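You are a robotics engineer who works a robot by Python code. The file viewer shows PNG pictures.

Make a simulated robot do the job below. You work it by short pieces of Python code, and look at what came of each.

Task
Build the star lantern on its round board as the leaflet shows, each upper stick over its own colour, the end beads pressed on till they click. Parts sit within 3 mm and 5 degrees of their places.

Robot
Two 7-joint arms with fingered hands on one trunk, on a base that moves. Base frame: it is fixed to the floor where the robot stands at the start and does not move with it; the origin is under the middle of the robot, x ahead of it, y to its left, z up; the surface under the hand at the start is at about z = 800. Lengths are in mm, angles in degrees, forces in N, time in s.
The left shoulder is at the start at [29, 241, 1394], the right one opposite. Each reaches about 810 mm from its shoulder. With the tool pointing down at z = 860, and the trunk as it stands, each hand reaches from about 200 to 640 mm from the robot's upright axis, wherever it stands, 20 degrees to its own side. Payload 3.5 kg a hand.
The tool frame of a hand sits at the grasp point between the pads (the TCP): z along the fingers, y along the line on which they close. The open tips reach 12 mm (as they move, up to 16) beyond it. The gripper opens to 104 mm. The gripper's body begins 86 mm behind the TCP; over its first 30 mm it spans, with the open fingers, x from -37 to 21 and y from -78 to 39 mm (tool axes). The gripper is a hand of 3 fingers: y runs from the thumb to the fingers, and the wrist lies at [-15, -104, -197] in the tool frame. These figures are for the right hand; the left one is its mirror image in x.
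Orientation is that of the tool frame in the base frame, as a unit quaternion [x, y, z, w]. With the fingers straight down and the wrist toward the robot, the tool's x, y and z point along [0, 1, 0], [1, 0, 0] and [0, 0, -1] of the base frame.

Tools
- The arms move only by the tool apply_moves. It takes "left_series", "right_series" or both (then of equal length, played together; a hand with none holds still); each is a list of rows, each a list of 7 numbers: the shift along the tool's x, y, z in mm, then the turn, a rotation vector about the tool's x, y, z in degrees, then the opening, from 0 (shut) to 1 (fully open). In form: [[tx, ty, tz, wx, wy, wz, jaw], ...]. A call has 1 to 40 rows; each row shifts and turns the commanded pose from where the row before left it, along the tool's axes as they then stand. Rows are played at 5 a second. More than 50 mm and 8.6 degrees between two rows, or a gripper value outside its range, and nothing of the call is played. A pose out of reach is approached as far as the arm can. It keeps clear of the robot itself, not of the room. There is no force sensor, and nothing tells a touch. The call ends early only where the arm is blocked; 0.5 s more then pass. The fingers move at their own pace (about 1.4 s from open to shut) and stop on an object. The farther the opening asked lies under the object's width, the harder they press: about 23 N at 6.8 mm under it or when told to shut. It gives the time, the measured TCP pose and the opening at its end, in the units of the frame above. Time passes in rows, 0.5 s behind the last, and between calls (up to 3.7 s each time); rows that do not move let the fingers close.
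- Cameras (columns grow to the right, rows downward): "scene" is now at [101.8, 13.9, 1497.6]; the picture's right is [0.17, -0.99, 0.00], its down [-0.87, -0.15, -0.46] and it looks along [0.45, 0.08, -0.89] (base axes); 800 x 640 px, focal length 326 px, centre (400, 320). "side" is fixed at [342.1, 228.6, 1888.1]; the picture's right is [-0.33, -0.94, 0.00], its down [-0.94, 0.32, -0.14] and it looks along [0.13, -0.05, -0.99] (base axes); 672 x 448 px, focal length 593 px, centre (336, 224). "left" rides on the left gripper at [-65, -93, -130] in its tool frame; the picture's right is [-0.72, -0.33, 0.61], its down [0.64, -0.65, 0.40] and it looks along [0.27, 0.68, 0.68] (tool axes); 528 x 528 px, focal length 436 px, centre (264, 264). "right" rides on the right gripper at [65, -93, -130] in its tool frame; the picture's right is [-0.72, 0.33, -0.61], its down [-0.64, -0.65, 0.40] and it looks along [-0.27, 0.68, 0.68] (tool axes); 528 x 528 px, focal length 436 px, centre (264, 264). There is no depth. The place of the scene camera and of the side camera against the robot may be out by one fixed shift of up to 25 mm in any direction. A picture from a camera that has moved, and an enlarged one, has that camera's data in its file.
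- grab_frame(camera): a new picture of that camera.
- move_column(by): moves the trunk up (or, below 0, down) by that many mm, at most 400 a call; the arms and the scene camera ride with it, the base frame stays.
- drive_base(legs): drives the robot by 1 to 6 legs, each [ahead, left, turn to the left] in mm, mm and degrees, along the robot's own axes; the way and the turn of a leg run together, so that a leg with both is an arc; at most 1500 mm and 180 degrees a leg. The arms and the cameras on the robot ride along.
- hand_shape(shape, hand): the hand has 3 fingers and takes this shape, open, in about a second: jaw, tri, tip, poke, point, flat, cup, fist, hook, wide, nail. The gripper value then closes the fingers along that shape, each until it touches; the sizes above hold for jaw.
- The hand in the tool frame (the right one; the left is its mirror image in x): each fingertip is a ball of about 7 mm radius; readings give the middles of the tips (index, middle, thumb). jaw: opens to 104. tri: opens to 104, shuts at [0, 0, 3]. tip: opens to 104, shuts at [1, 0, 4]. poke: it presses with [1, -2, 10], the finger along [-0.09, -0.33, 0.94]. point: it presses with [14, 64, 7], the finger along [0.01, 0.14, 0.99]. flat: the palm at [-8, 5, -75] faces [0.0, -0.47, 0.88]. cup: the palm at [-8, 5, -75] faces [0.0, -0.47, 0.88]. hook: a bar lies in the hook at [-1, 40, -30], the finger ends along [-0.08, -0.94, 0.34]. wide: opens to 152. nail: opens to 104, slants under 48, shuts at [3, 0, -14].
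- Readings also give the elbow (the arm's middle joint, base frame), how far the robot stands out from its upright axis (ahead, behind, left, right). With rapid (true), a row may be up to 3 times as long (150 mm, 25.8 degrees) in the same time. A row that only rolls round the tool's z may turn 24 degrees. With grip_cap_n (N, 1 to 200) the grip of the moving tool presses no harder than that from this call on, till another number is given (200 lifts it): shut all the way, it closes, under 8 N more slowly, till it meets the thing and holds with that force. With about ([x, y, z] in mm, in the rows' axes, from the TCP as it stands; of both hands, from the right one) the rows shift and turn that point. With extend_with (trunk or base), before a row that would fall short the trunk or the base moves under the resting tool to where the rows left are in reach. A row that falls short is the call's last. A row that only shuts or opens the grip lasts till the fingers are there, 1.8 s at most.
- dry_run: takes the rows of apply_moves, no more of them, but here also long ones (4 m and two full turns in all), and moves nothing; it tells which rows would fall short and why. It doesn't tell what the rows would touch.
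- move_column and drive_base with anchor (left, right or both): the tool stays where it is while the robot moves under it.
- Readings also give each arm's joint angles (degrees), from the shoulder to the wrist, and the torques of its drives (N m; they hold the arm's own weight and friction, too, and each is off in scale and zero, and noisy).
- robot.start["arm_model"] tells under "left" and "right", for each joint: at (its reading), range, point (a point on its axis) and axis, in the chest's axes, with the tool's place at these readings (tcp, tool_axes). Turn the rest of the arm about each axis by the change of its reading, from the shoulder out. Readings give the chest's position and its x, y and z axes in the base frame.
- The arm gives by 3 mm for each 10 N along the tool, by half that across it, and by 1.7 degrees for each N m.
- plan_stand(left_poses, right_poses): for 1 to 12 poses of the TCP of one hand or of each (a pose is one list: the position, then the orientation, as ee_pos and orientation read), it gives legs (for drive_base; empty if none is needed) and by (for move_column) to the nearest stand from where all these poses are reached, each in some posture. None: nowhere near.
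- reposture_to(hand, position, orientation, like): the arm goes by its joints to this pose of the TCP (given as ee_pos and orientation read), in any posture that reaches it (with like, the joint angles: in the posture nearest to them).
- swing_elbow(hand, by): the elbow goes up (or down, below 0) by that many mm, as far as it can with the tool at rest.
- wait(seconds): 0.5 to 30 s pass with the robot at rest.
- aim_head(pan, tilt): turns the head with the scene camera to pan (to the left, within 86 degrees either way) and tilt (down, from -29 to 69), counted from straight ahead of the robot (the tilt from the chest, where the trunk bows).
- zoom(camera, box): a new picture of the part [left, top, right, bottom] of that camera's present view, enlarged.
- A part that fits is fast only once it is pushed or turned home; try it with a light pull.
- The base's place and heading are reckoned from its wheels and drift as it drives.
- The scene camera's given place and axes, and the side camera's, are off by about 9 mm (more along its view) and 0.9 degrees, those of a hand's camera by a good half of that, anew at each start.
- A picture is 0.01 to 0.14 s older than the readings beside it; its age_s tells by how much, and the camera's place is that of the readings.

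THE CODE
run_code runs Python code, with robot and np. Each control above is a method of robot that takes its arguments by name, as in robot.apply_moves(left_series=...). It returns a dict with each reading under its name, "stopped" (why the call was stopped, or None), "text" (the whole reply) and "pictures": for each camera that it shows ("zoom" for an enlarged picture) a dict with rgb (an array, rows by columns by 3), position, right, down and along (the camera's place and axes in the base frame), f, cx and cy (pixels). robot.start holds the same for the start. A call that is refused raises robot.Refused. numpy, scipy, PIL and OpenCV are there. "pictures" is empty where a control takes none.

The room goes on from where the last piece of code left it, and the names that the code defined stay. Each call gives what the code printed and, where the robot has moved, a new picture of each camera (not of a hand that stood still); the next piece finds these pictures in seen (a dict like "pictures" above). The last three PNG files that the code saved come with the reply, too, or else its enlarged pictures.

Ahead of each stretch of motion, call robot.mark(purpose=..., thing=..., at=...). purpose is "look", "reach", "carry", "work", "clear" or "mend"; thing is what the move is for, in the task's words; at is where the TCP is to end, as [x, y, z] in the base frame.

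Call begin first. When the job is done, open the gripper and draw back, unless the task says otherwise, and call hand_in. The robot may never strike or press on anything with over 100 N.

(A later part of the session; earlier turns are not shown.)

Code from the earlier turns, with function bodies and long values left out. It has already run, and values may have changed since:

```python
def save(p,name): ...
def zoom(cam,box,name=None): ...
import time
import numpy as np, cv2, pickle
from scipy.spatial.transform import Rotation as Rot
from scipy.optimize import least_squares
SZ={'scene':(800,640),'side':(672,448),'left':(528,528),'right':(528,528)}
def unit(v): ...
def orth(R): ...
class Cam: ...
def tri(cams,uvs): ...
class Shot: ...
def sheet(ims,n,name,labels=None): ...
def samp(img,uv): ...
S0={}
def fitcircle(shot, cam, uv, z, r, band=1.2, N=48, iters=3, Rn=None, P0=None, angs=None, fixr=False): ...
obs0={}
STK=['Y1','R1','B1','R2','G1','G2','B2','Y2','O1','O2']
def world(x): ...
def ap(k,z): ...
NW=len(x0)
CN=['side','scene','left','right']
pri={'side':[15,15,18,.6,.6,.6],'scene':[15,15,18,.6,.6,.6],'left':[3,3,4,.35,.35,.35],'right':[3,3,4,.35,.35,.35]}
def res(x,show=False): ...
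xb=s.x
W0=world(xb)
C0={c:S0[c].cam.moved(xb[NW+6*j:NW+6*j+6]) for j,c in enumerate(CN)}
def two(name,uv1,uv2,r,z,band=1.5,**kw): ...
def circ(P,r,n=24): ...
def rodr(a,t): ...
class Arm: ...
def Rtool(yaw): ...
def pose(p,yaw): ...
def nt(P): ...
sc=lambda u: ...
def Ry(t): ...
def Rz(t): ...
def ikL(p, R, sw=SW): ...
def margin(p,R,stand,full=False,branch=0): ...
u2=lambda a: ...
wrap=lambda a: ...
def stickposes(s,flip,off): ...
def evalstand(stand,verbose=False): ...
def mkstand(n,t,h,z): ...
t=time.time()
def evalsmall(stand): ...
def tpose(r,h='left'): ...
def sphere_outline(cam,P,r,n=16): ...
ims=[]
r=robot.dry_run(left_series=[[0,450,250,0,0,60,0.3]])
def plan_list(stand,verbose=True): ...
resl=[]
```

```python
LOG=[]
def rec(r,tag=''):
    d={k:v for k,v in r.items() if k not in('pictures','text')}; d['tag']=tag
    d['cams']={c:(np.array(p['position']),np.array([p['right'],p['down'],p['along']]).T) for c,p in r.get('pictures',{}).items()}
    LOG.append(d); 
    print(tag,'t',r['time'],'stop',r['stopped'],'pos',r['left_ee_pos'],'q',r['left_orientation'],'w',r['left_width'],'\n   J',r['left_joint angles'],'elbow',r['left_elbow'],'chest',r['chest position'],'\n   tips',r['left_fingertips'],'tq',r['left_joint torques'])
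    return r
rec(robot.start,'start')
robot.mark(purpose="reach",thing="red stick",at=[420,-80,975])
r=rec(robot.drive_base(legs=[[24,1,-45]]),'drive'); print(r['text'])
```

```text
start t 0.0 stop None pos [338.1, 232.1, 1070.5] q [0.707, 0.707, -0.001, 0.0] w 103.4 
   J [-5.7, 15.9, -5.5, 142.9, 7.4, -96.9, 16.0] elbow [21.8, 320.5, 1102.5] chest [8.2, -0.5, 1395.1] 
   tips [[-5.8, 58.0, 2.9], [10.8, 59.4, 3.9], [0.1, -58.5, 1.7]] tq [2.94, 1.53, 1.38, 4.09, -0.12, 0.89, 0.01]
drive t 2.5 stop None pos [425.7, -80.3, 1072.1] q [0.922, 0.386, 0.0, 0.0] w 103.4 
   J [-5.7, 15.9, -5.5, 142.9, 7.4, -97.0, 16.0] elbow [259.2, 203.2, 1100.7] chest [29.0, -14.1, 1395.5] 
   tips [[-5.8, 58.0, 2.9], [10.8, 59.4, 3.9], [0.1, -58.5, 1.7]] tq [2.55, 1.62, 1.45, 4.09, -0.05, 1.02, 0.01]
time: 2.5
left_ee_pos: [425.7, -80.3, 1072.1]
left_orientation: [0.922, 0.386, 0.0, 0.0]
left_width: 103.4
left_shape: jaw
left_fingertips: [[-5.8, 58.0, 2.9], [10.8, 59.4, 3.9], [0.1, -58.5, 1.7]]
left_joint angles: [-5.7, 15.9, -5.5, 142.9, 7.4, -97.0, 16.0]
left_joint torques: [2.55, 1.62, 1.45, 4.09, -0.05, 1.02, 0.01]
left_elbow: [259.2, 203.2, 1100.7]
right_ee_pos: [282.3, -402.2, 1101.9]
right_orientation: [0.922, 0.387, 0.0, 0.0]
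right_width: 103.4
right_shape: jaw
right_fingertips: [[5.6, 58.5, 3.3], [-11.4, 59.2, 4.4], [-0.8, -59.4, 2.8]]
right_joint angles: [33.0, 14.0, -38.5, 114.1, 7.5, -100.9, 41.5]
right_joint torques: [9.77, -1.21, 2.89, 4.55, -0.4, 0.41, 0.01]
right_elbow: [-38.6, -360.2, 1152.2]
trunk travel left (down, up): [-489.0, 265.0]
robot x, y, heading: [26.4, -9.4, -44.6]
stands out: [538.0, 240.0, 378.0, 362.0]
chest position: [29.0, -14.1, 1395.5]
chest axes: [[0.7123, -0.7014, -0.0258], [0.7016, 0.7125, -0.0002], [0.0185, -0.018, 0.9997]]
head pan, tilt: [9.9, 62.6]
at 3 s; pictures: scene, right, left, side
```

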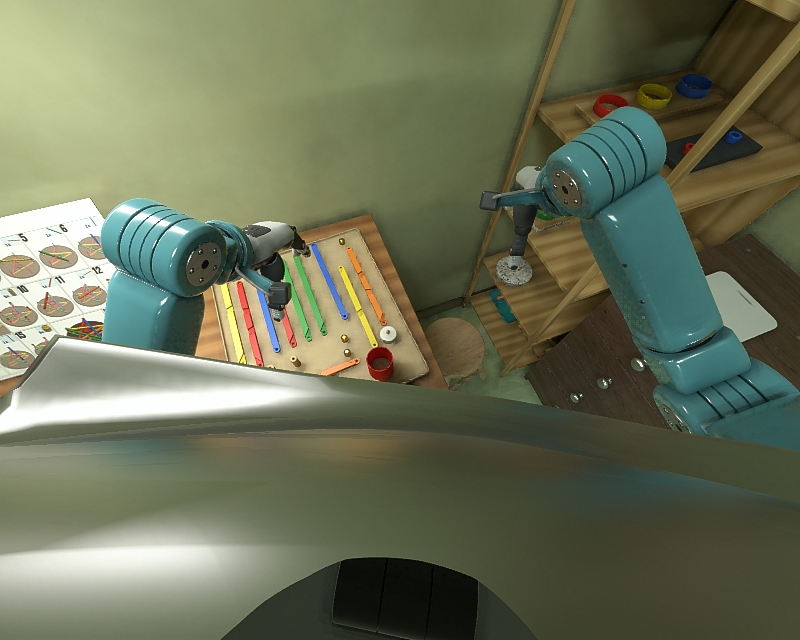

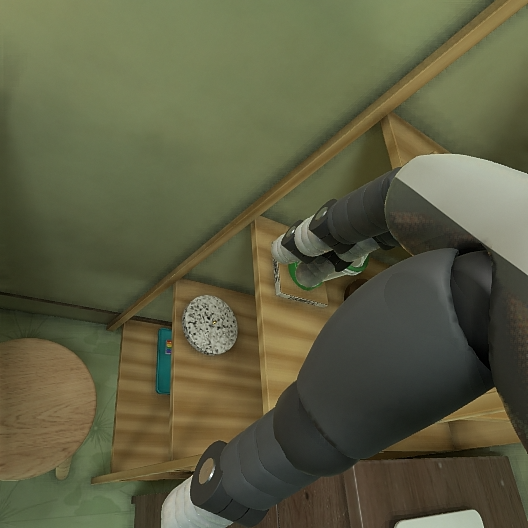

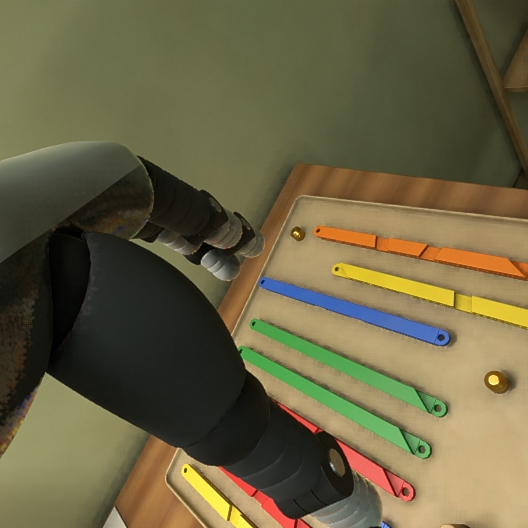

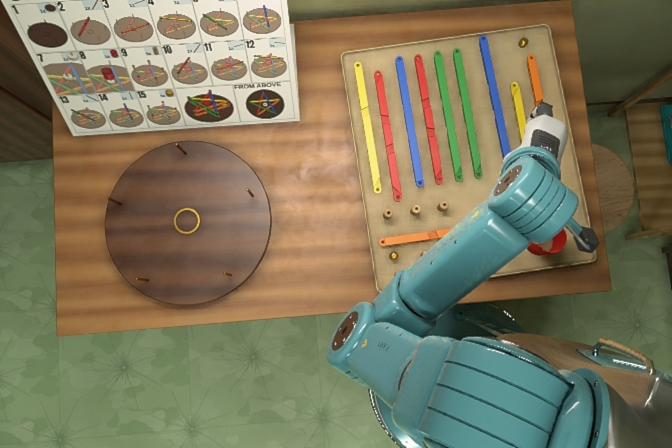

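```python
lib5=r'''
def inview(cam,P,m=25):
    q=(np.asarray(P)-cam.pos)@cam.R; uv=cam.proj(P); W,H=SZ[cam.name]
    return q[2]>30 and m<uv[0]<6*W-m and m<uv[1]<6*H-m
def circscore(shot,cam,P,r,rng,step,Rn=None):
    ex,ey=(np.array([1.,0,0]),np.array([0,1.,0])) if Rn is None else (Rn[:,0],Rn[:,1])
    g=np.arange(-rng,rng+1e-6,step); X,Y=np.meshgrid(g,g); C=P+X.reshape(-1,1)*ex+Y.reshape(-1,1)*ey
    a=np.linspace(0,2*np.pi,20,endpoint=False); d=np.cos(a)[:,None]*ex+np.sin(a)[:,None]*ey
    co=np.sqrt(samp(shot.img,cam.proj(C[:,None]+d*(r+0.7)))+4); ci=np.sqrt(samp(shot.img,cam.proj(C[:,None]+d*(r-0.6)))+4)
    c2=np.sqrt(samp(shot.img,cam.proj(C[:,None]+d*(r+2.2)))+4)
    sc=np.sort(np.linalg.norm(co-ci,axis=2),1)[:,:12].mean(1)-0.7*np.linalg.norm(co-np.median(co,1)[:,None],axis=2).mean(1)-0.5*np.linalg.norm(co-c2,axis=2).mean(1)
    i=sc.argmax(); return C[i],sc[i]
def newshot(name):
    s=Shot(name); W,H=SZ[name]; s.tile(robot,3*W,3*H); s.done=[]; return s
def need(shot,uv,m):
    W,H=SZ[shot.name]; uv=np.asarray(uv)
    for c in shot.done:
        if abs(c[0]-uv[0])+m<W/2 and abs(c[1]-uv[1])+m<H/2: return
    shot.tile(robot,*uv); shot.done.append(np.clip(uv,[W/2,H/2],[5.5*W,5.5*H]))
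def holes(shot,cam,pts,rng=2.0,r=3.03,Rn=None,grab=True,minsc=0.8):
    out={};ims=[];labs=[]
    for k,P in pts.items():
        if not inview(cam,P,50): continue
        px=cam.f/((P-cam.pos)@cam.R[:,2])
        if grab: need(shot,cam.proj(P),min((rng+6)*px*1.2,200))
        Q,sc=circscore(shot,cam,P,r,rng,max(rng/10,0.25),Rn)
        ok=sc>minsc; u=cam.proj(Q); pp=None; rr=e=0
        if ok:
            try:
                u,rr,e,pp=fitcircle(shot,cam,None,None,r,0.8,P0=Q,Rn=Rn); ok=abs(rr-r)<0.15 and e<0.09
            except Exception: ok=False
        if ok: out[k]=u
        h=int(8*px); ims.append(cv2.resize(shot.crop(u,h,1,None),(128,128),interpolation=cv2.INTER_AREA))
        if pp is not None:
            for m in pp[::4]: cv2.circle(ims[-1],tuple(int(round(x*16)) for x in ((m-np.round(u)+h)*64/h-0.5)),12,(0,255,255) if ok else (255,0,255),-1,cv2.LINE_AA,4)
        labs.append(f'{k} {sc:.1f} {rr:.2f}')
    return out,ims,labs
def pnp(cam,W,ob,sg=0.4,pr=(20,20,20,3,3,3)):
    ks=list(ob); P=np.array([W[k] for k in ks]); U=np.array([ob[k] for k in ks])
    s=least_squares(lambda x:np.r_[((cam.moved(x).proj(P)-U)/sg).ravel(),x/np.array(pr)],np.zeros(6),loss='soft_l1')
    c=cam.moved(s.x); return c,dict(zip(ks,(c.proj(P)-U).round(1))),s.x
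'''
open('lib5.py','w').write(lib5); exec(lib5)
HE=xb[NW+12:NW+18].copy()
SH=[]  # left shots
sh=newshot('left'); HK=[k for k in W0 if k[0] not in 'pD']
ob,ims,labs=holes(sh,sh.cam.moved(HE),{k:W0[k] for k in HK},rng=7)
sheet(ims,10,'a.png',labs)
c,e,x=pnp(sh.cam.moved(HE),W0,ob); print(e,x,c.pos-sh.cam.moved(HE).pos)
print(sh.cam.pos,sh.cam.R)
p,R=tpose(r); print((sh.cam.pos-p)@R,'\n',R.T@sh.cam.R)
p,R=tpose(robot.start); print((S0['left'].cam.pos-p)@R,'\n',R.T@S0['left'].cam.R)
```

```text
{'Y1f': array([-0. , -0.4]), 'R2n': array([-0.1,  1.2]), 'G1f': array([0.1, 0.2]), 'G1n': array([ 0.2, -0.1]), 'G2f': array([ 0., -0.]), 'G2n': array([-0.2, -0.4]), 'B2f': array([-0. , -0.1]), 'B2n': array([0.3, 0. ]), 'Y2f': array([-0.2,  0.2]), 'O1f': array([-0.1,  0.1])} [-5.03  0.51  1.42 -0.2  -0.06 -0.19] [4.63 1.5  1.96]
[ 314.3  -60.6 1200.2] [[-0.74 -0.02  0.68]
 [-0.28  0.91 -0.29]
 [-0.61 -0.4  -0.68]]
[ -64.14  -93.19 -128.1 ] 
 [[-0.72  0.64  0.27]
 [-0.33 -0.65  0.68]
 [ 0.61  0.4   0.68]]
[ -64.69  -92.09 -131.28] 
 [[-0.72  0.64  0.27]
 [-0.33 -0.65  0.68]
 [ 0.61  0.4   0.68]]
at 3 s; pictures: a.png
```

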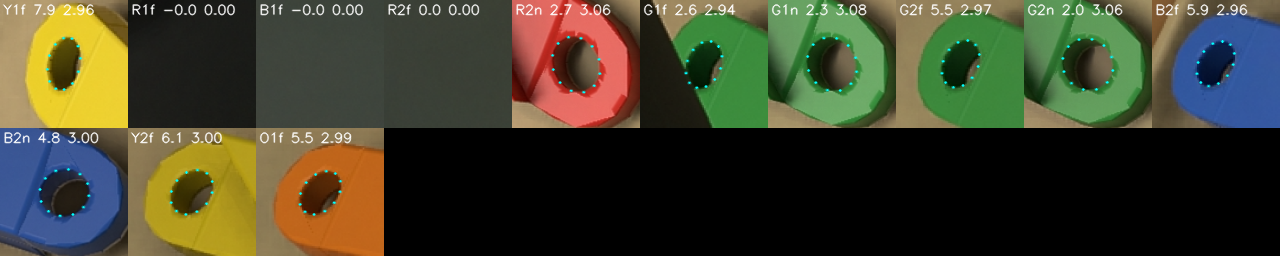

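```python
def addshot(sh,ob,r):
    SH.append(dict(cam=sh.cam,ob=ob,r={k:v for k,v in r.items() if k not in('pictures','text')}))
ob.pop('G1f'); addshot(sh,ob,r)
robot.mark(purpose="reach",thing="red stick",at=[426,-80,977])
r=rec(robot.move_column(by=-95),'column'); print(r['text'])
sh=newshot('left')
ob,ims,labs=holes(sh,sh.cam.moved(HE+x),{k:W0[k] for k in HK},rng=4)
sheet(ims,10,'a.png',labs)
c,e,x=pnp(sh.cam.moved(HE),W0,ob); print(e,x,c.pos-sh.cam.moved(HE).pos)
print(sh.cam.pos)
```

```text
column t 4.2 stop None pos [426.3, -81.0, 968.5] q [0.923, 0.386, -0.005, -0.008] w 103.4 
   J [-5.9, 16.8, -5.7, 144.1, 7.7, -96.5, 17.1] elbow [270.8, 208.5, 1008.0] chest [38.6, -23.6, 1299.3] 
   tips [[-5.8, 58.0, 2.9], [10.8, 59.4, 3.9], [0.1, -58.5, 1.7]] tq [2.4, 1.93, 1.08, 3.72, -0.23, 1.01, 0.01]
time: 4.2
left_ee_pos: [426.3, -81.0, 968.5]
left_orientation: [0.923, 0.386, -0.005, -0.008]
left_width: 103.4
left_shape: jaw
left_fingertips: [[-5.8, 58.0, 2.9], [10.8, 59.4, 3.9], [0.1, -58.5, 1.7]]
left_joint angles: [-5.9, 16.8, -5.7, 144.1, 7.7, -96.5, 17.1]
left_joint torques: [2.4, 1.93, 1.08, 3.72, -0.23, 1.01, 0.01]
left_elbow: [270.8, 208.5, 1008.0]
right_ee_pos: [281.2, -402.3, 1007.8]
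right_orientation: [0.922, 0.387, 0.0, 0.0]
right_width: 103.4
right_shape: jaw
right_fingertips: [[5.6, 58.5, 3.3], [-11.4, 59.2, 4.4], [-0.8, -59.4, 2.8]]
right_joint angles: [27.5, 5.2, -30.1, 117.3, -2.2, -103.2, 29.9]
right_joint torques: [8.56, -1.53, 1.82, 4.55, -0.34, 0.62, 0.08]
right_elbow: [-21.6, -317.7, 1032.5]
trunk travel left (down, up): [-394.0, 360.0]
robot x, y, heading: [26.4, -9.4, -44.6]
stands out: [538.0, 240.0, 384.0, 320.0]
chest position: [38.6, -23.6, 1299.3]
chest axes: [[0.7108, -0.7005, -0.0643], [0.7019, 0.7122, 0.0001], [0.0458, -0.0452, 0.9979]]
head pan, tilt: [9.9, 62.6]
{'Y1f': array([-0.3, -0. ]), 'R1f': array([ 0.3, -0.2]), 'G1n': array([0.2, 0.4]), 'G2n': array([-0.3, -0.1]), 'B2n': array([ 0.1, -0.2]), 'Y2f': array([-0.1, -0. ]), 'O1f': array([0. , 0.2]), 'O1n': array([-0.1, -0. ])} [-3.02 -0.43  0.95 -0.18 -0.05 -0.35] [2.88 0.18 1.38]
[ 318.1  -61.7 1100.8]
at 4 s; pictures: scene, right, left, side, a.png
```

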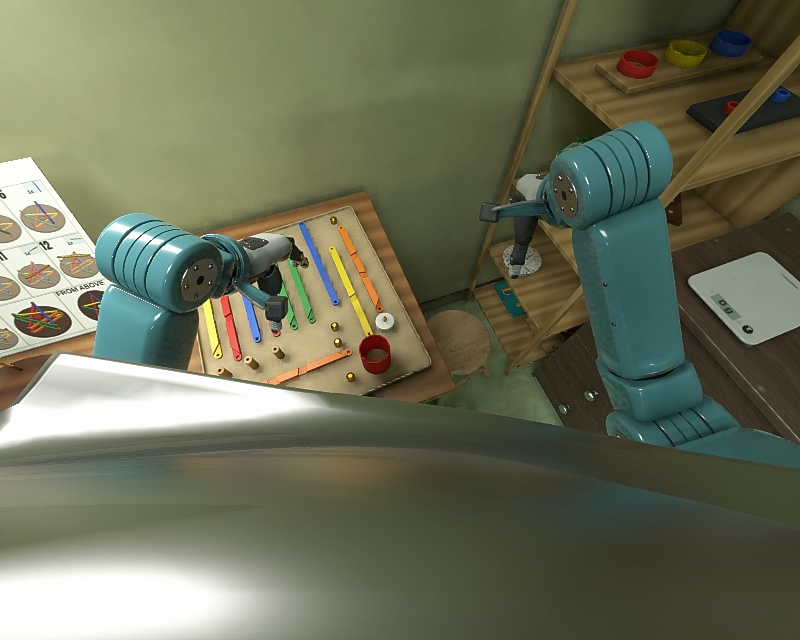

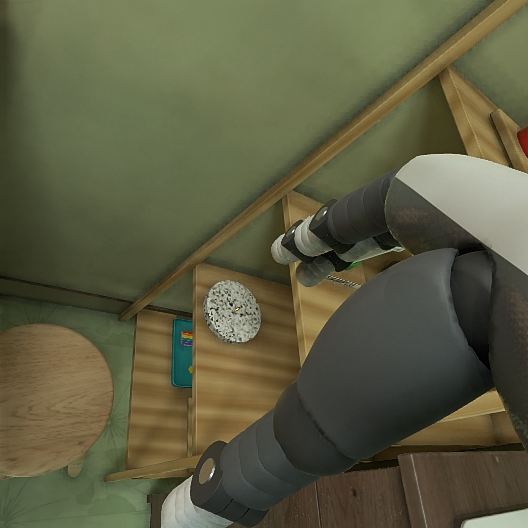

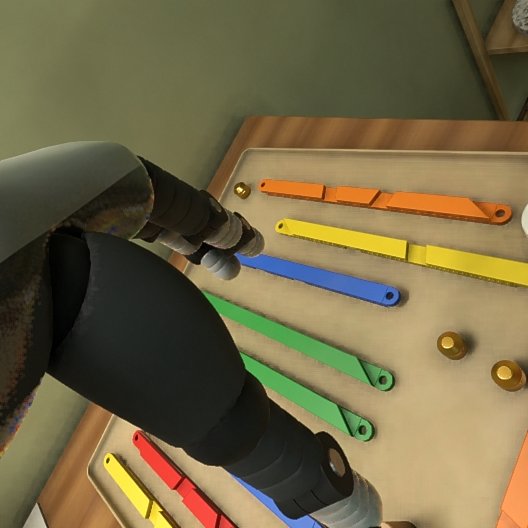

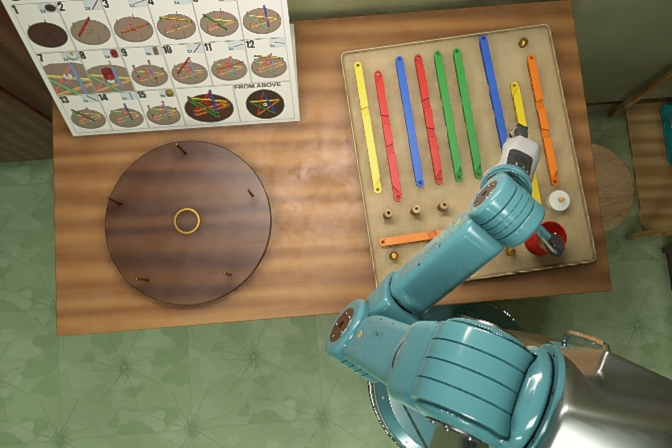

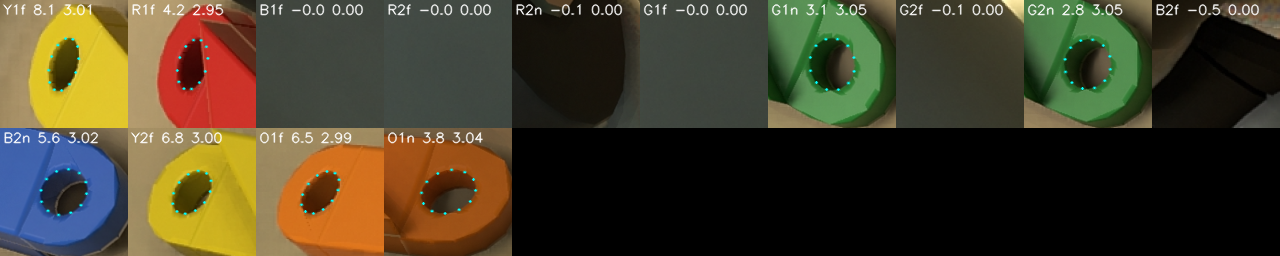

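```python
addshot(sh,ob,r)
lib6=r'''
from scipy.spatial.transform import Slerp
KEY='left fingertips at the last pose, as now bent (base frame)'
def drytips(rows):
    return np.array(robot.dry_run(left_series=rows)[KEY])
def cmdpose(r):
    # where the rows start from, by dry runs
    j=1.0; tips=np.array(r['left_fingertips']).mean(0)
    f=lambda v:drytips([[*v,0,0,0,j]]).mean(0)
    A=np.array([f([3000,0,0])-f([-3000,0,0]),f([0,3000,0])-f([0,-3000,0])])/6000
    R=orth(np.array([A[0],A[1],np.cross(A[0],A[1])]).T)
    vs=np.array([[0,0,0],[3.3,7.1,-2.6],[-5.7,4.4,-6.2],[8.2,1.5,-9.9],[1.6,9.8,-4.3]])
    p=np.mean([f(list(v))-R@(tips+v) for v in vs],0)
    return p,R
def yawof(R): return np.degrees(np.arctan2(R[1,1],R[0,1]))
def tiltof(R): return Rot.from_matrix(R@Rtool(yawof(R)).T).as_rotvec(degrees=True)
def mkR(yaw,tilt=(0,0,0)): return Rot.from_rotvec(tilt,degrees=True).as_matrix()@Rtool(yaw)
def state(p,R,jaw,yawnear=None):
    y=yawof(R)
    if yawnear is not None: y=yawnear+(y-yawnear+180)%360-180
    return np.r_[p,y,tiltof(R),jaw]
def path(S,vmax=42,wmax=8.0,rad=35,v0=14,v1=8,acc=13):
    # S: states [x,y,z,yaw,tilt(3),jaw]; corners rounded; returns states per row
    S=[np.array(s,float) for s in S]; kk=vmax/wmax
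    dist=lambda a,b:max(np.linalg.norm((a-b)[...,:3]),kk*np.linalg.norm((a-b)[3:7]),1e-6)
    rads=rad if np.ndim(rad) else [rad]*(len(S)-2)
    pts=[S[0]]
    def line(a,b):
        n=max(int(dist(a,b)/1.0),1); return [a+(b-a)*t for t in np.linspace(0,1,n+1)[1:]]
    for i in range(1,len(S)-1):
        da,db=dist(S[i-1],S[i]),dist(S[i],S[i+1])
        a=S[i]+(S[i-1]-S[i])*min(rads[i-1]/da,0.5); b=S[i]+(S[i+1]-S[i])*min(rads[i-1]/db,0.5)
        pts+=line(pts[-1],a); pts+=[(1-t)**2*a+2*t*(1-t)*S[i]+t*t*b for t in np.linspace(0,1,60)[1:]]
    pts+=line(pts[-1],S[-1]); pts=np.array(pts)
    s=np.r_[0,np.cumsum([dist(pts[i],pts[i+1]) for i in range(len(pts)-1)])]; L=s[-1]
    for n in range(1,200):
        i=np.arange(n); v=np.minimum(np.minimum(v0+acc*i,v1+acc*(n-1-i)),vmax)
        if v.sum()>=L: break
    ss=np.cumsum(v)/v.sum()*L
    return np.stack([np.interp(ss,s,pts[:,k]) for k in range(8)],1)
def torows(p,R,states):
    rows=[]
    for s in states:
        R2=mkR(s[3],s[4:7]); rows.append([*map(float,R.T@(s[:3]-p)),*map(float,Rot.from_matrix(R.T@R2).as_rotvec(degrees=True)),float(np.clip(s[7],0,1))]); p,R=s[:3],R2
    return rows
def St(p,yaw,jaw,tilt=(0,0,0)): return np.r_[p,yaw,tilt,jaw].astype(float)
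'''
open('lib6.py','w').write(lib6); exec(lib6)
t=time.time(); p,R=cmdpose(r); print(p,yawof(R),tiltof(R),time.time()-t)
CUR=state(p,R,1.0)
def dry(states,start=None):
    s=CUR if start is None else start
    rows=torows(s[:3],mkR(s[3],s[4:7]),states)
    return robot.dry_run(left_series=rows)['text'].split('left fingertips')[0]
for s,flip,off in [('R1',1,-60),('R2',1,-60),('R2',1,60),('O1',0,-60),('O2',0,-60),('Y1',1,-60),('Y1',1,60),('Y2',1,-60),('G1',0,-62),('G2',0,-62),('B1',0,-62),('B2',0,-62)]:
    p,yaw,P,Y=stickposes(s,flip,off)
    S=[St([*p,870],yaw,.2),St([*p,818],yaw,.2),St([*p,905],yaw,.2),St([*(p+P)/2,915],(yaw+Y)/2,.2),St([*P,905],Y,.2),St([*P,829],Y,.2)]
    print(s,flip,off,dry(S))
```

```text
Traceback (most recent call last):
  File "code24", line 50, in <module>
    t=time.time(); p,R=cmdpose(r); print(p,yawof(R),tiltof(R),time.time()-t)
                       ~~~~~~~^^^
Refused: 3000 is not a number from -1500 to 1500
at 4 s; pictures: none, as the robot has not moved
```

```python
lib6=lib6.replace('3000','1500').replace('/6000','/3000'); open('lib6.py','w').write(lib6); exec(lib6)
t=time.time(); p,R=cmdpose(r); print(p,yawof(R),tiltof(R),time.time()-t)
CUR=state(p,R,1.0)
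def dry(states,start=None):
    s=CUR if start is None else start
    rows=torows(s[:3],mkR(s[3],s[4:7]),states)
    return robot.dry_run(left_series=rows)['text'].split('left fingertips')[0]
for s,flip,off in [('R1',1,-60),('R2',1,-60),('R2',1,60),('O1',0,-60),('O2',0,-60),('Y1',1,-60),('Y1',1,60),('Y2',1,-60),('G1',0,-62),('G2',0,-62),('B1',0,-62),('B2',0,-62)]:
    p,yaw,P,Y=stickposes(s,flip,off)
    S=[St([*p,870],yaw,.2),St([*p,818],yaw,.2),St([*p,905],yaw,.2),St([*(p+P)/2,915],(yaw+Y)/2,.2),St([*P,905],Y,.2),St([*P,829],Y,.2)]
    print(s,flip,off,dry(S))
```

```text
[426.71 -80.93 968.81] -44.56771573423494 [ 0.96  0.96 -0.  ] 5.235025882720947
R1 1 -60 every row is in reach

R2 1 -60 left hand would fall short: row 3 (row 3: joint 6, 7 at its end (1 is at the shoulder); short by 12.0 mm and 0.0 degrees; another posture of the arm reaches the last pose; with extend_with the robot looks for a place from which the rows are in reach)

R2 1 60 every row is in reach

O1 0 -60 every row is in reach

O2 0 -60 left hand would fall short: row 4, 5 (row 4: joint 4 at its end (1 is at the shoulder); short by 169.0 mm and 11.0 degrees; another posture of the arm reaches the last pose; with extend_with the robot looks for a place from which the rows are in reach)

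Y1 1 -60 every row is in reach

Y1 1 60 every row is in reach

Y2 1 -60 every row is in reach

G1 0 -62 every row is in reach

G2 0 -62 every row is in reach

B1 0 -62 every row is in reach

B2 0 -62 every row is in reach
at 4 s; pictures: scene, side
```

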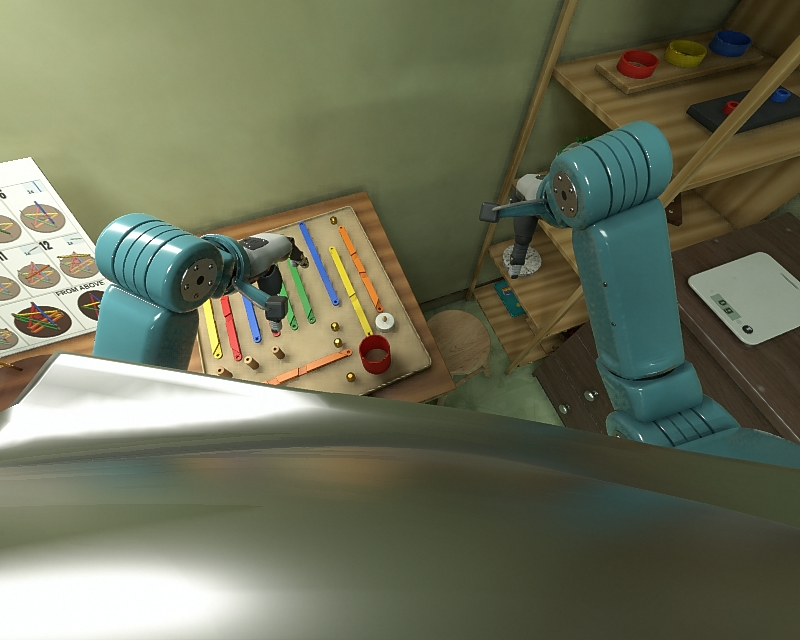

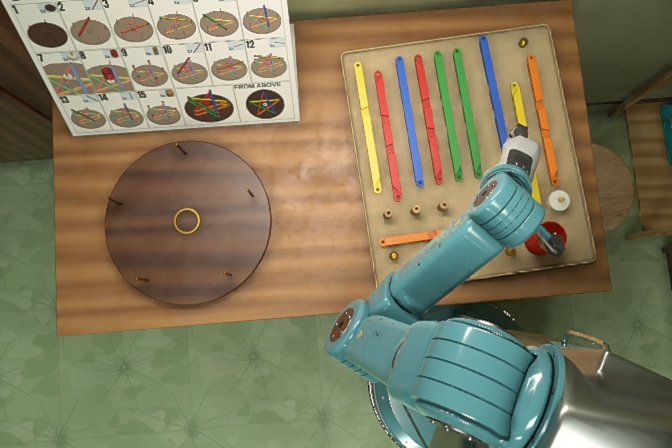

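```python
def go(S,tag='',check=True,cap=None,extra=None,**kw):
    global CUR,r
    stt=path([CUR]+list(S),**kw)
    if extra is not None: stt=np.r_[stt,np.array(extra)]
    return play(stt,tag,check,cap)
def play(stt,tag='',check=True,cap=None):
    global CUR,r
    stt=np.array(stt,float)
    rows=torows(CUR[:3],mkR(CUR[3],CUR[4:7]),stt)
    assert len(rows)<=40,len(rows)
    if check:
        tx=robot.dry_run(left_series=rows)['text']
        if 'every row is in reach' not in tx: print('NOT PLAYED',tx); raise RuntimeError('reach')
    kw={} if cap is None else {'grip_cap_n':cap}
    r=rec(robot.apply_moves(left_series=rows,**kw),tag+f' ({len(rows)} rows)')
    CUR=stt[-1].copy(); LOG[-1]['cmd']=CUR.copy(); r['cmd']=CUR.copy()
    p,R=tpose(r); print('   cmd',CUR,'err',p-CUR[:3],Rot.from_matrix(R@mkR(CUR[3],CUR[4:7]).T).as_rotvec(degrees=True))
    ex=[l for l in r['text'].split('\n') if not l.startswith(('time','left_','right_','trunk','robot x','stands','chest','head'))]
    if ex: print('   ',ex)
    return r
SH[-1]['r']['cmd']=CUR.copy()
p,yaw,P,Y=stickposes('R1',1,-60); p=p-[3.5,1]
robot.mark(purpose="reach",thing="red stick",at=[*p,860])
go([St([*p,900],yaw,.2),St([*p,860],yaw,.2)],'hoverR1',rad=60)
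sh=newshot('left')
ob,ims,labs=holes(sh,sh.cam.moved(HE),{k:W0[k] for k in HK},rng=7)
sheet(ims,10,'a.png',labs)
c,e,x=pnp(sh.cam.moved(HE),W0,ob); print(e,x,c.pos-sh.cam.moved(HE).pos)
```

```text
hoverR1 (11 rows) t 6.9 stop None pos [523.9, 46.9, 859.0] q [0.995, -0.097, -0.001, -0.002] w 21.5 
   J [-16.4, 44.8, 13.3, 100.7, 79.7, -69.0, -65.6] elbow [340.2, 322.1, 1091.0] chest [39.1, -23.9, 1299.2] 
   tips [[-5.3, 13.4, 3.4], [11.3, 16.7, 2.9], [-0.6, -12.3, 0.7]] tq [2.1, 5.86, 4.8, 3.49, 0.48, 0.37, 0.05]
   cmd [ 524.5    47.9   860.   -101.11    0.      0.      0.      0.2 ] err [-0.6 -1.  -1. ] [ 0.24  0.09 -0.03]
    ["left joints allow a turn about the tool's z of: [150.0, -100.0]"]
{'Y1n': array([-0.6, -0.2]), 'R1n': array([1.8, 1.2]), 'B1f': array([-0.1, -0.1]), 'B1n': array([0.1, 0.2]), 'R2n': array([1.7, 1.1]), 'G1f': array([-0.1, -0.3]), 'G1n': array([ 1.1, -0.1]), 'G2n': array([0.2, 0.4]), 'B2n': array([-0.1,  0.2]), 'Y2n': array([-0.1, -0.1]), 'O1n': array([-0.3, -0.2]), 'O2n': array([-0.3,  0.1]), 'S2': array([-0.2, -0.4]), 'S3': array([-0.3, -0.6])} [-1.89 -1.1   0.95 -0.15 -0.07 -0.09] [ 0.52 -2.12  0.98]
at 7 s; pictures: scene, left, side, a.png
```

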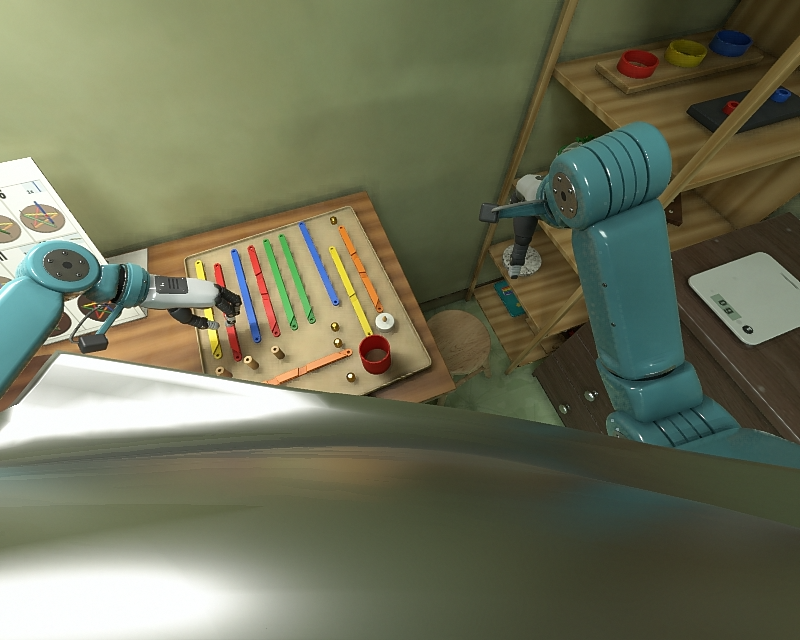

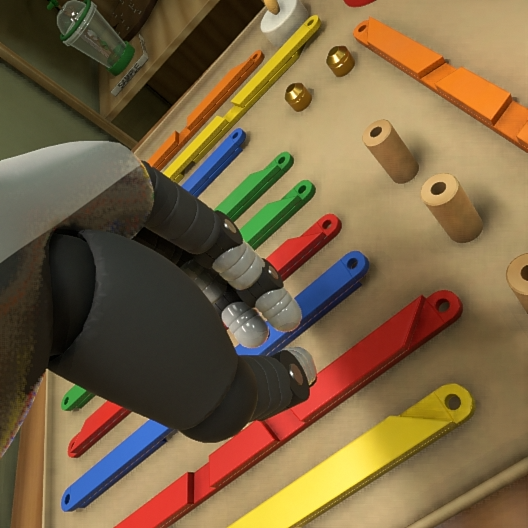

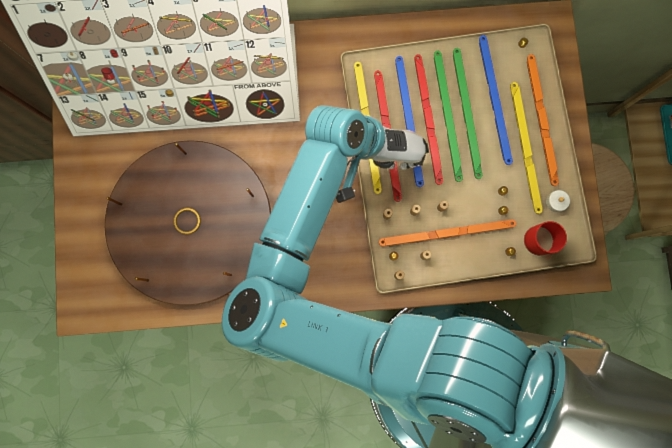

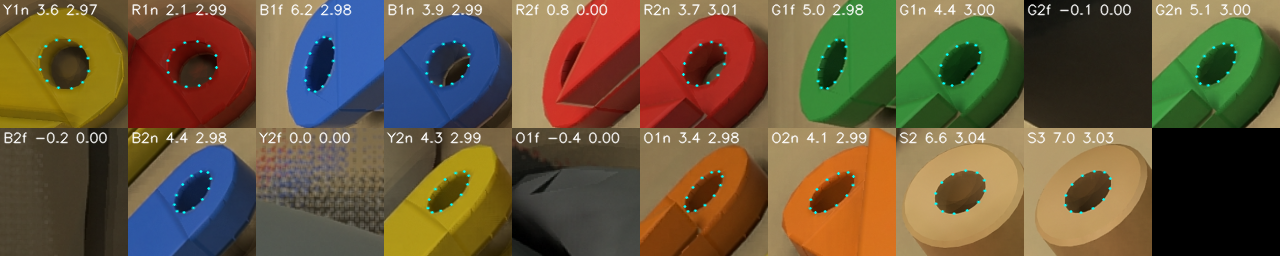

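```python
addshot(sh,ob,r)
lib7=r'''
TC=np.array([-65.,-93,-130])
def toolcam(p,R,he,RC_=None):
    return Cam('left',p+R@TC,R@RC).moved(he)
def toolest(s):
    # best guess of the tool pose from readings
    r=s['r']; p,R=tpose(r); Rc=s['cam'].R@RC.T; pc=s['cam'].pos-Rc@TC
    return (p+pc)/2,orth(R+2*Rc)
'''
RC=orth(sum(tpose(s['r'])[1].T@s['cam'].R for s in SH)+tpose(robot.start)[1].T@S0['left'].cam.R); print(RC.round(4).tolist())
open('lib7.py','w').write(lib7); exec(lib7)
for s in SH:
    Rc=s['cam'].R@RC.T; pc=s['cam'].pos-Rc@TC; print(pc,tpose(s['r'])[0],s['r'].get('cmd',np.zeros(3))[:3],yawof(Rc),tiltof(Rc),yawof(tpose(s['r'])[1]),tiltof(tpose(s['r'])[1]))
SH0=dict(cam=S0['left'].cam,ob=obs0['left'],r=robot.start)
def planar(cam,o):
    Rr=Rz(np.radians(np.array(o[2]))); return Cam(cam.name,Rr@cam.pos+[o[0],o[1],0],Rr@cam.R)
def runBA(xinit,extra=None,sp=0.7,sr=0.08):
    n=len(SH)+1
    def cams(x):
        o=x[NW+24:NW+27]; C={c:planar(S0[c].cam,o).moved(x[NW+6*j:NW+6*j+6]) for j,c in enumerate(CN) if c!='left'}
        he=x[NW+12:NW+18]; L=[]
        for i,s in enumerate([SH0]+SH):
            p,R=toolest(s); e=x[NW+27+6*i:NW+33+6*i]; p=p+e[:3]; R=Rot.from_rotvec(e[3:],degrees=True).as_matrix()@R
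            c=toolcam(p,R,he); L.append(planar(c,o) if i==0 else c)
        return C,L
    def res(x,show=False):
        W=world(x); C,L=cams(x); rr=[]
        for j,c in enumerate(CN): rr.append(x[NW+6*j:NW+6*j+6]/pri[c])
        rr.append(x[NW+24:NW+27]/[8,8,1]); rr.append((x[NW+27:].reshape(-1,6)/[sp,sp,sp,sr,sr,sr]).ravel())
        for nm,cam,ob in [(c,C[c],obs0[c]) for c in C]+[('L%d'%i,L[i],s['ob']) for i,s in enumerate([SH0]+SH)]:
            ks=[k for k in ob if k in W]
            if not ks: continue
            P=np.array([W[k] for k in ks]); d=cam.proj(P)-np.array([ob[k] for k in ks])
            px=cam.f/((P-cam.pos)@cam.R[:,2]); sg=np.hypot(0.2,0.035*px)*np.array([2.5 if k[0] in 'pDR' else 1 for k in ks])
            rr.append((d/sg[:,None]).ravel())
            if show:
                for k,a,b in zip(ks,d,sg):
                    if np.abs(a).max()>2.5*b: print(nm,k,a)
        rr.append([(x[4]-2*x[8]*np.sin(np.radians(72)))/0.05])
        if extra: rr.append(extra(x))
        return np.concatenate(rr)
    x0=np.zeros(NW+27+6*n); x0[:min(len(xinit),len(x0))]=xinit[:len(x0)]
    s=least_squares(res,x0,loss='soft_l1',f_scale=1.5,x_scale='jac'); x=s.x; rr=res(x,True)
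    sd=np.sqrt(np.diag(np.linalg.inv(s.jac.T@s.jac)))
    print('rms',np.sqrt((rr**2).mean())); print(x[:11],'\n',sd[:11]); print('HE',x[NW+12:NW+18],sd[NW+12:NW+18],'odo',x[NW+24:NW+27]); print(x[NW+27:].reshape(-1,6))
    return x,cams(x)
xb2,(C1,L1)=runBA(xb)
HE=xb2[NW+12:NW+18].copy()
sh.fill(robot,(1200,1600,2000,2500))
ct=toolcam(np.zeros(3),np.eye(3),HE); T=np.array(r['left_fingertips'])
ims=[sh.crop(ct.proj(T.mean(0))+[0,40],400,1,np.concatenate([sphere_outline(ct,q,7,32) for q in T]))]
T0=np.array(robot.start['left_fingertips'])
ims.append(S0['left'].crop(ct.proj(T0[:2].mean(0)),200,2,np.concatenate([sphere_outline(ct,q,7,32) for q in T0])))
sheet(ims,2,'a.png')
```

```text
[[-0.719, 0.6409, 0.2688], [-0.3255, -0.6522, 0.6845], [0.6141, 0.4047, 0.6776]]
[ 425.94  -79.55 1070.01] [ 425.7  -80.3 1072.1] [0. 0. 0.] -44.553968710491844 [-0.01  0.1   0.  ] -44.566256567694126 [0. 0. 0.]
[428.03 -79.25 968.96] [426.3 -81.  968.5] [426.71 -80.93 968.81] -44.644320113685175 [0.68 0.84 0.  ] -44.61211572092404 [0.62 0.88 0.  ]
[524.81  48.32 859.16] [523.9  46.9 859. ] [524.5  47.9 860. ] -101.09827942609645 [0.17 0.16 0.  ] -101.13630633084946 [0.24 0.09 0.  ]
rms 0.46462537195374537
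[810.   815.02 840.04 820.19 237.8  556.9  430.77 -16.02 125.02 815.94 881.77] 
 [2.91 2.9  2.86 2.91 0.89 2.14 2.18 0.21 0.47 2.92 2.81]
HE [-1.05  1.27  2.77 -0.05 -0.64  0.05] [1.89 1.49 2.   0.13 0.09 0.14] odo [-2.24 -0.18 -0.3 ]
[[-0.11 -0.05  0.06  0.04 -0.02  0.  ]
 [ 0.56  0.57 -0.12  0.03  0.01  0.01]
 [-0.41 -0.33  0.47 -0.06  0.05  0.08]
 [-0.09 -0.18 -0.46 -0.03 -0.04 -0.09]]
at 7 s; pictures: a.png
```

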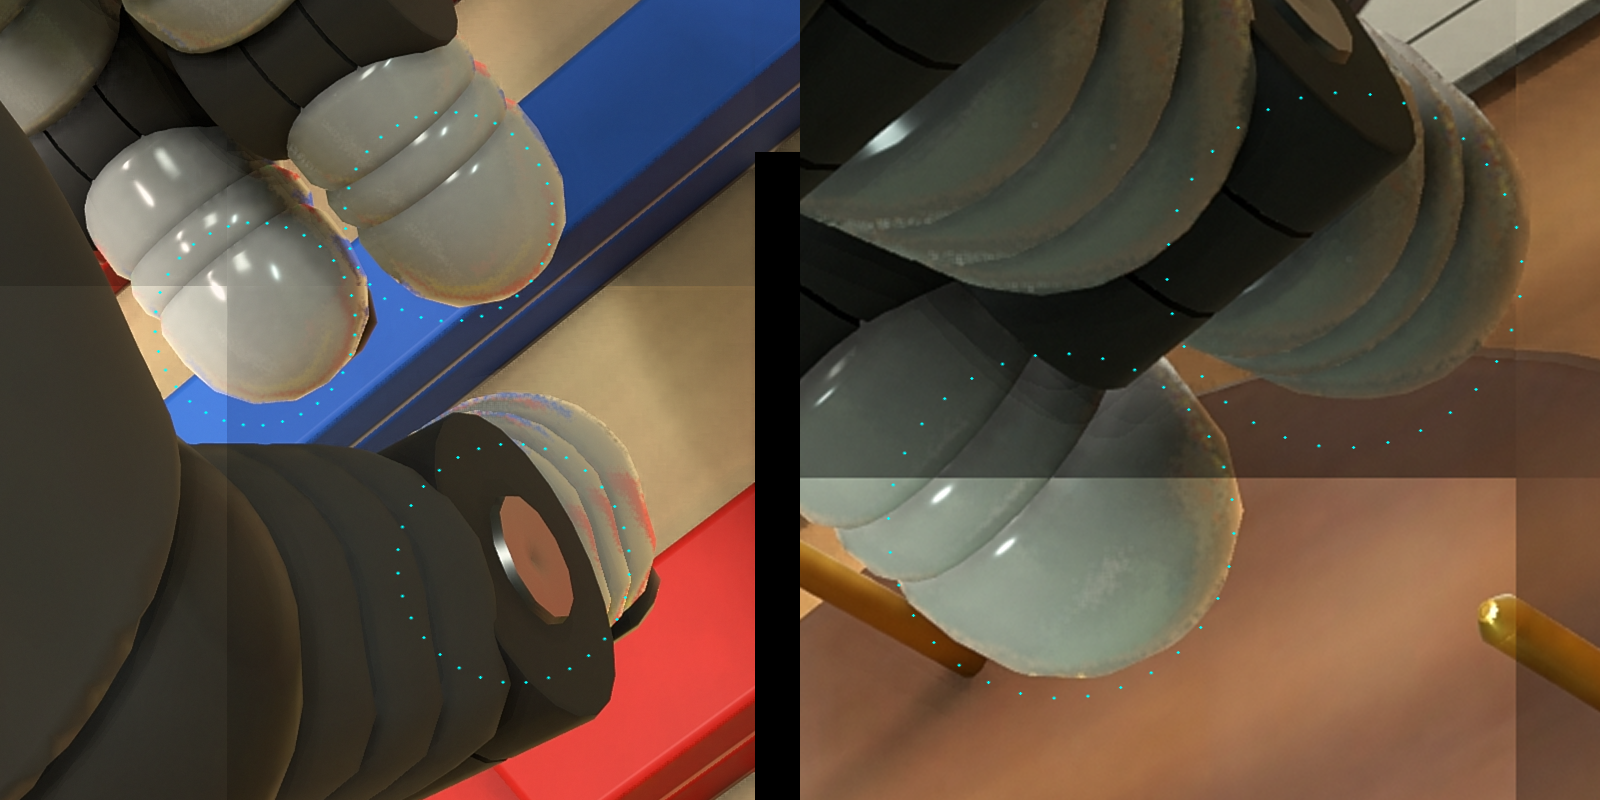

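```python
xb2,(C1,L1)=runBA(xb2,extra=lambda x:[(x[8]-125)/0.1])
HE=xb2[NW+12:NW+18].copy(); W1=world(xb2)
ss=newshot('scene')
g=ss.cam.moved(xb2[NW+6:NW+12])
ob2,ims,labs=holes(ss,g,{k:W1[k] for k in HK},rng=7)
cs2,e,x=pnp(g,W1,ob2,0.25); print(e,x)
def cam2tool(c,he=None):
    he=HE if he is None else he
    ct=toolcam(np.zeros(3),np.eye(3),he); R=c.R@ct.R.T; return c.pos-R@ct.pos,R
pt,Rt=cam2tool(L1[-1]); print(pt,yawof(Rt),tiltof(Rt))
Tw=pt+T@Rt.T; print(Tw)
ss.tile(robot,*cs2.proj(pt))
sd=newshot('side'); sd.tile(robot,*C1['side'].proj(pt))
ims=[ss.crop(cs2.proj(Tw.mean(0)),100,4,np.concatenate([sphere_outline(cs2,q,6.6,24) for q in Tw])),sd.crop(C1['side'].proj(Tw.mean(0)),100,4,np.concatenate([sphere_outline(C1['side'],q,6.6,24) for q in Tw]))]
sheet(ims,2,'a.png')
```

```text
rms 0.4638753890000213
[810.04 815.06 840.08 820.23 237.77 556.9  430.7  -16.02 125.   815.98 881.8 ] 
 [2.6  2.6  2.6  2.61 0.19 2.14 1.01 0.21 0.1  2.61 2.6 ]
HE [-1.07  1.26  2.78 -0.05 -0.64  0.05] [1.78 1.47 1.93 0.13 0.09 0.14] odo [-2.23 -0.22 -0.3 ]
[[-0.11 -0.05  0.05  0.04 -0.02  0.  ]
 [ 0.56  0.57 -0.12  0.03  0.01  0.01]
 [-0.41 -0.33  0.48 -0.06  0.05  0.08]
 [-0.09 -0.19 -0.44 -0.03 -0.04 -0.09]]
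{'R1n': array([-0., -0.])} [-1.84 -0.2  -0.86  0.02 -0.56  0.08]
[524.26  47.42 858.64] -101.19710944474903 [0.16 0.1  0.  ]
[[516.45  35.32 855.22]
 [532.1   28.85 855.67]
 [526.06  59.61 857.97]]
at 7 s; pictures: a.png
```

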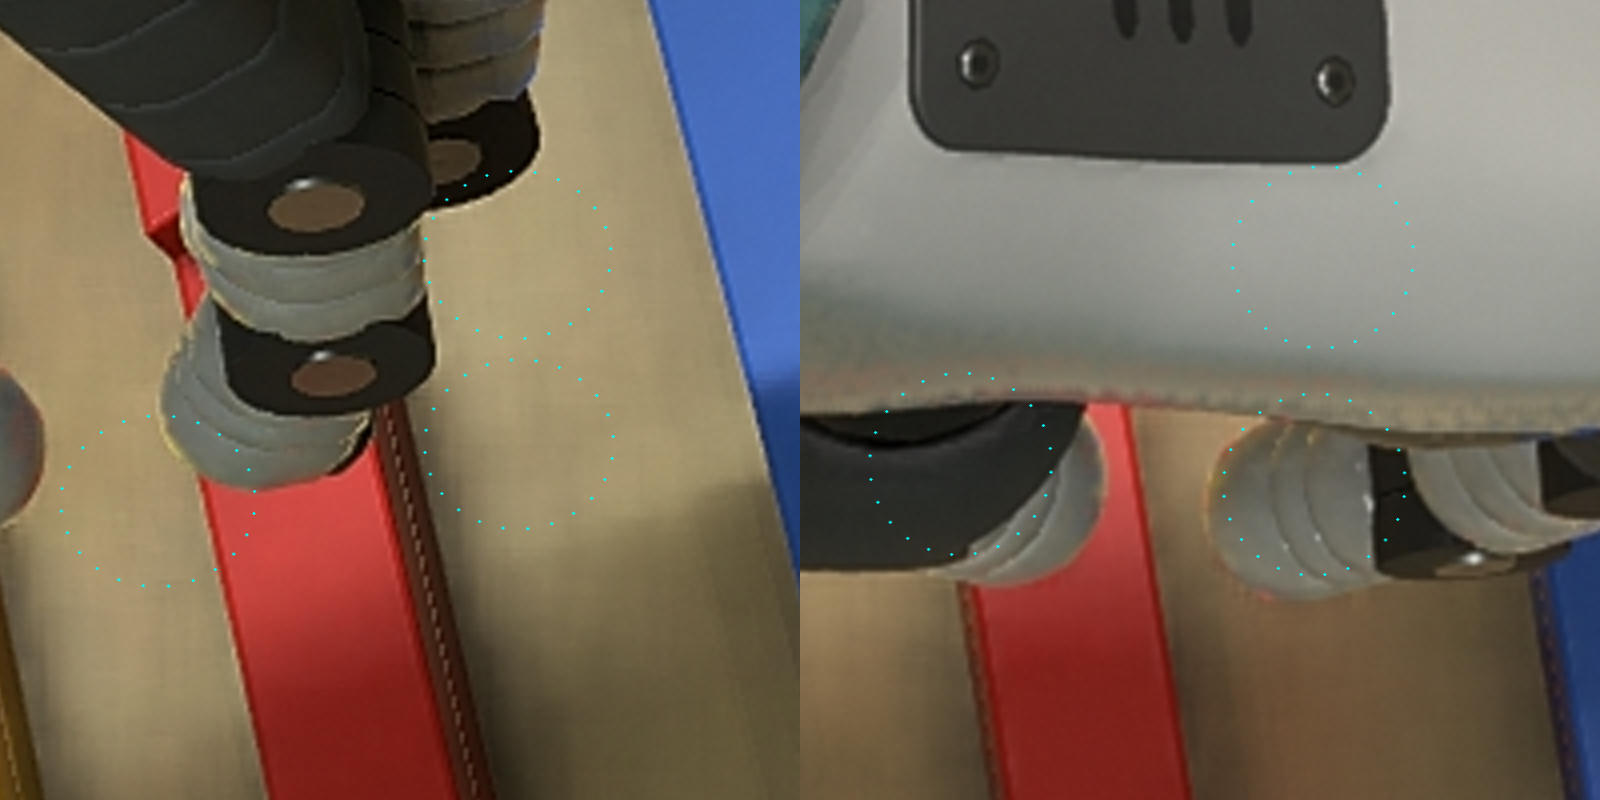

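```python
o=xb2[NW+24:NW+27]; c00=planar(S0['scene'].cam,o)
dpos=C1['scene'].pos-c00.pos; print(dpos)
g=ss.cam.moved(np.r_[0,0,0,xb2[NW+9:NW+12]]); g.pos=g.pos+dpos
ss.fill(robot,(1000,1300,2400,2300))
ob2,ims,labs=holes(ss,g,{k:W1[k] for k in HK},rng=14,grab=False,minsc=2)
print(labs)
cs2,e,x=pnp(g,W1,ob2,0.25); print(e,x)
ims=[ss.crop(cs2.proj(Tw.mean(0))+[-40,-40],125,4,np.concatenate([sphere_outline(cs2,q,7,24) for q in Tw]))]
sheet(ims,1,'a.png')
rr=robot.grab_frame(camera='left'); print(rr['text'],rr.keys())
```

```text
[-16.77  14.75  -7.1 ]
['Y1f 8.8 2.89', 'Y1n 3.9 2.91', 'R1f 6.2 2.91', 'R1n 3.0 2.92', 'B1f 6.5 2.89', 'B1n 4.9 2.95', 'R2f 6.3 2.92', 'R2n 3.2 3.08', 'G1f 6.0 2.84', 'G1n 3.6 2.99', 'G2f 5.8 2.91', 'G2n 3.6 3.00', 'B2f 5.8 2.92', 'B2n 6.3 2.98', 'Y2f 6.5 2.97', 'Y2n 5.6 3.00', 'O1f 5.1 2.97', 'O1n 4.2 3.00', 'O2f -0.0 0.00', 'O2n 5.6 3.00', 'S1 9.7 2.99', 'S2 11.1 2.97', 'S3 11.9 2.95', 'S4 -0.1 0.00', 'S5 -0.1 0.00']
{'Y1f': array([0.1, 0. ]), 'Y1n': array([-0.3, -0. ]), 'R1f': array([0. , 0.1]), 'R1n': array([-0.1, -0. ]), 'B1f': array([-0.1,  0.1]), 'B1n': array([0., 0.]), 'R2f': array([ 0.1, -0.1]), 'R2n': array([-0.1, -0.2]), 'G1n': array([ 0. , -0.1]), 'G2f': array([-0.,  0.]), 'G2n': array([ 0. , -0.1]), 'B2f': array([-0. , -0.1]), 'B2n': array([-0.1,  0. ]), 'Y2f': array([0.1, 0. ]), 'Y2n': array([0., 0.]), 'O1f': array([-0. , -0.1]), 'O1n': array([-0. ,  0.1]), 'O2n': array([ 0., -0.]), 'S1': array([ 0.1, -0.1]), 'S2': array([0.1, 0. ]), 'S3': array([0.1, 0.1])} [-4.48 -3.59  1.77 -0.01 -0.01 -0.02]
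taken dict_keys(['stopped', 'text', 'taken', 'pictures'])
at 7 s; pictures: a.png
```

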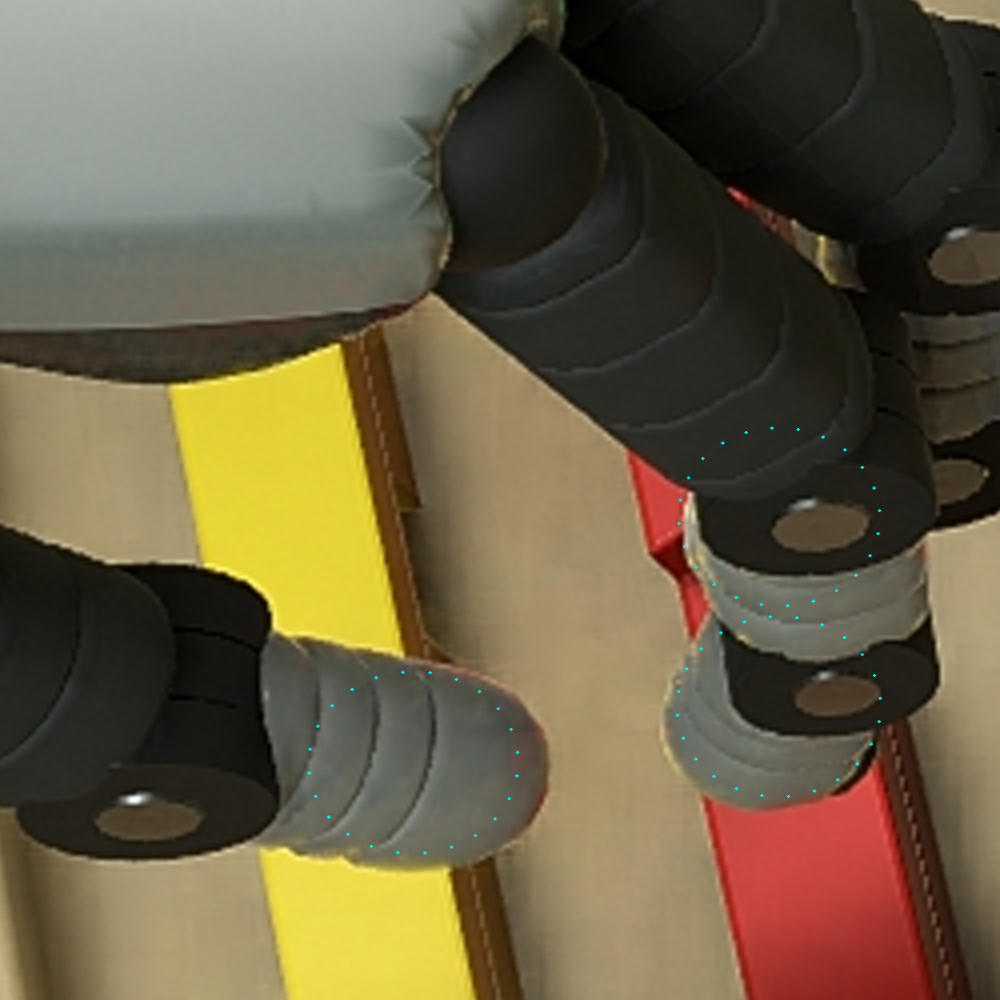

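```python
sh.fill(robot,(0,700,2300,2800))
cl=L1[-1]
oS=np.round(cs2.proj(Tw.mean(0))+[-40,-40])-125
ct_old=toolcam(np.zeros(3),np.eye(3),np.array([-1.05,1.27,2.77,-0.05,-0.64,0.05])); oL=np.round(ct_old.proj(T.mean(0))+[0,40])-400
oD=np.round(C1['side'].proj(Tw.mean(0)))-100
def totool(P): return (P-pt)@Rt
P,e=tri([cs2,cl],[oS+np.array([150,820])/4,oL+[535,557]]); print('thumb joint cap',totool(P),e)
P,e=tri([cs2,cl,C1['side']],[oS+np.array([768,718])/4,oL+[463,205],oD+np.array([498,508])/4]); print('index tip',totool(P),e)
P,e=tri([cs2,C1['side']],[oS+np.array([443,765])/4,oD+np.array([203,485])/4]); print('thumb tip',totool(P),e)
print(T)
save(cv2.resize(sh.img[900:2800,200:2200],None,fx=.6,fy=.6,interpolation=cv2.INTER_AREA),'a.png')
sheet([ss.crop(cs2.proj(Tw.mean(0))+[-170,-80],260,2)],1,'b.png')
```

```text
thumb joint cap [-10.63 -24.04 -17.52] [array([-0.01, -0.05]), array([ 0.27, -0.05])]
index tip [-6.93 12.35  2.39] [array([-1.1 ,  1.16]), array([0.17, 3.11]), array([ 1.84, -0.77])]
thumb tip [-2.95 -9.69 -0.96] [array([-0.04,  0.09]), array([ 0.06, -0.08])]
[[ -5.3  13.4   3.4]
 [ 11.3  16.7   2.9]
 [ -0.6 -12.3   0.7]]
at 7 s; pictures: a.png, b.png
```

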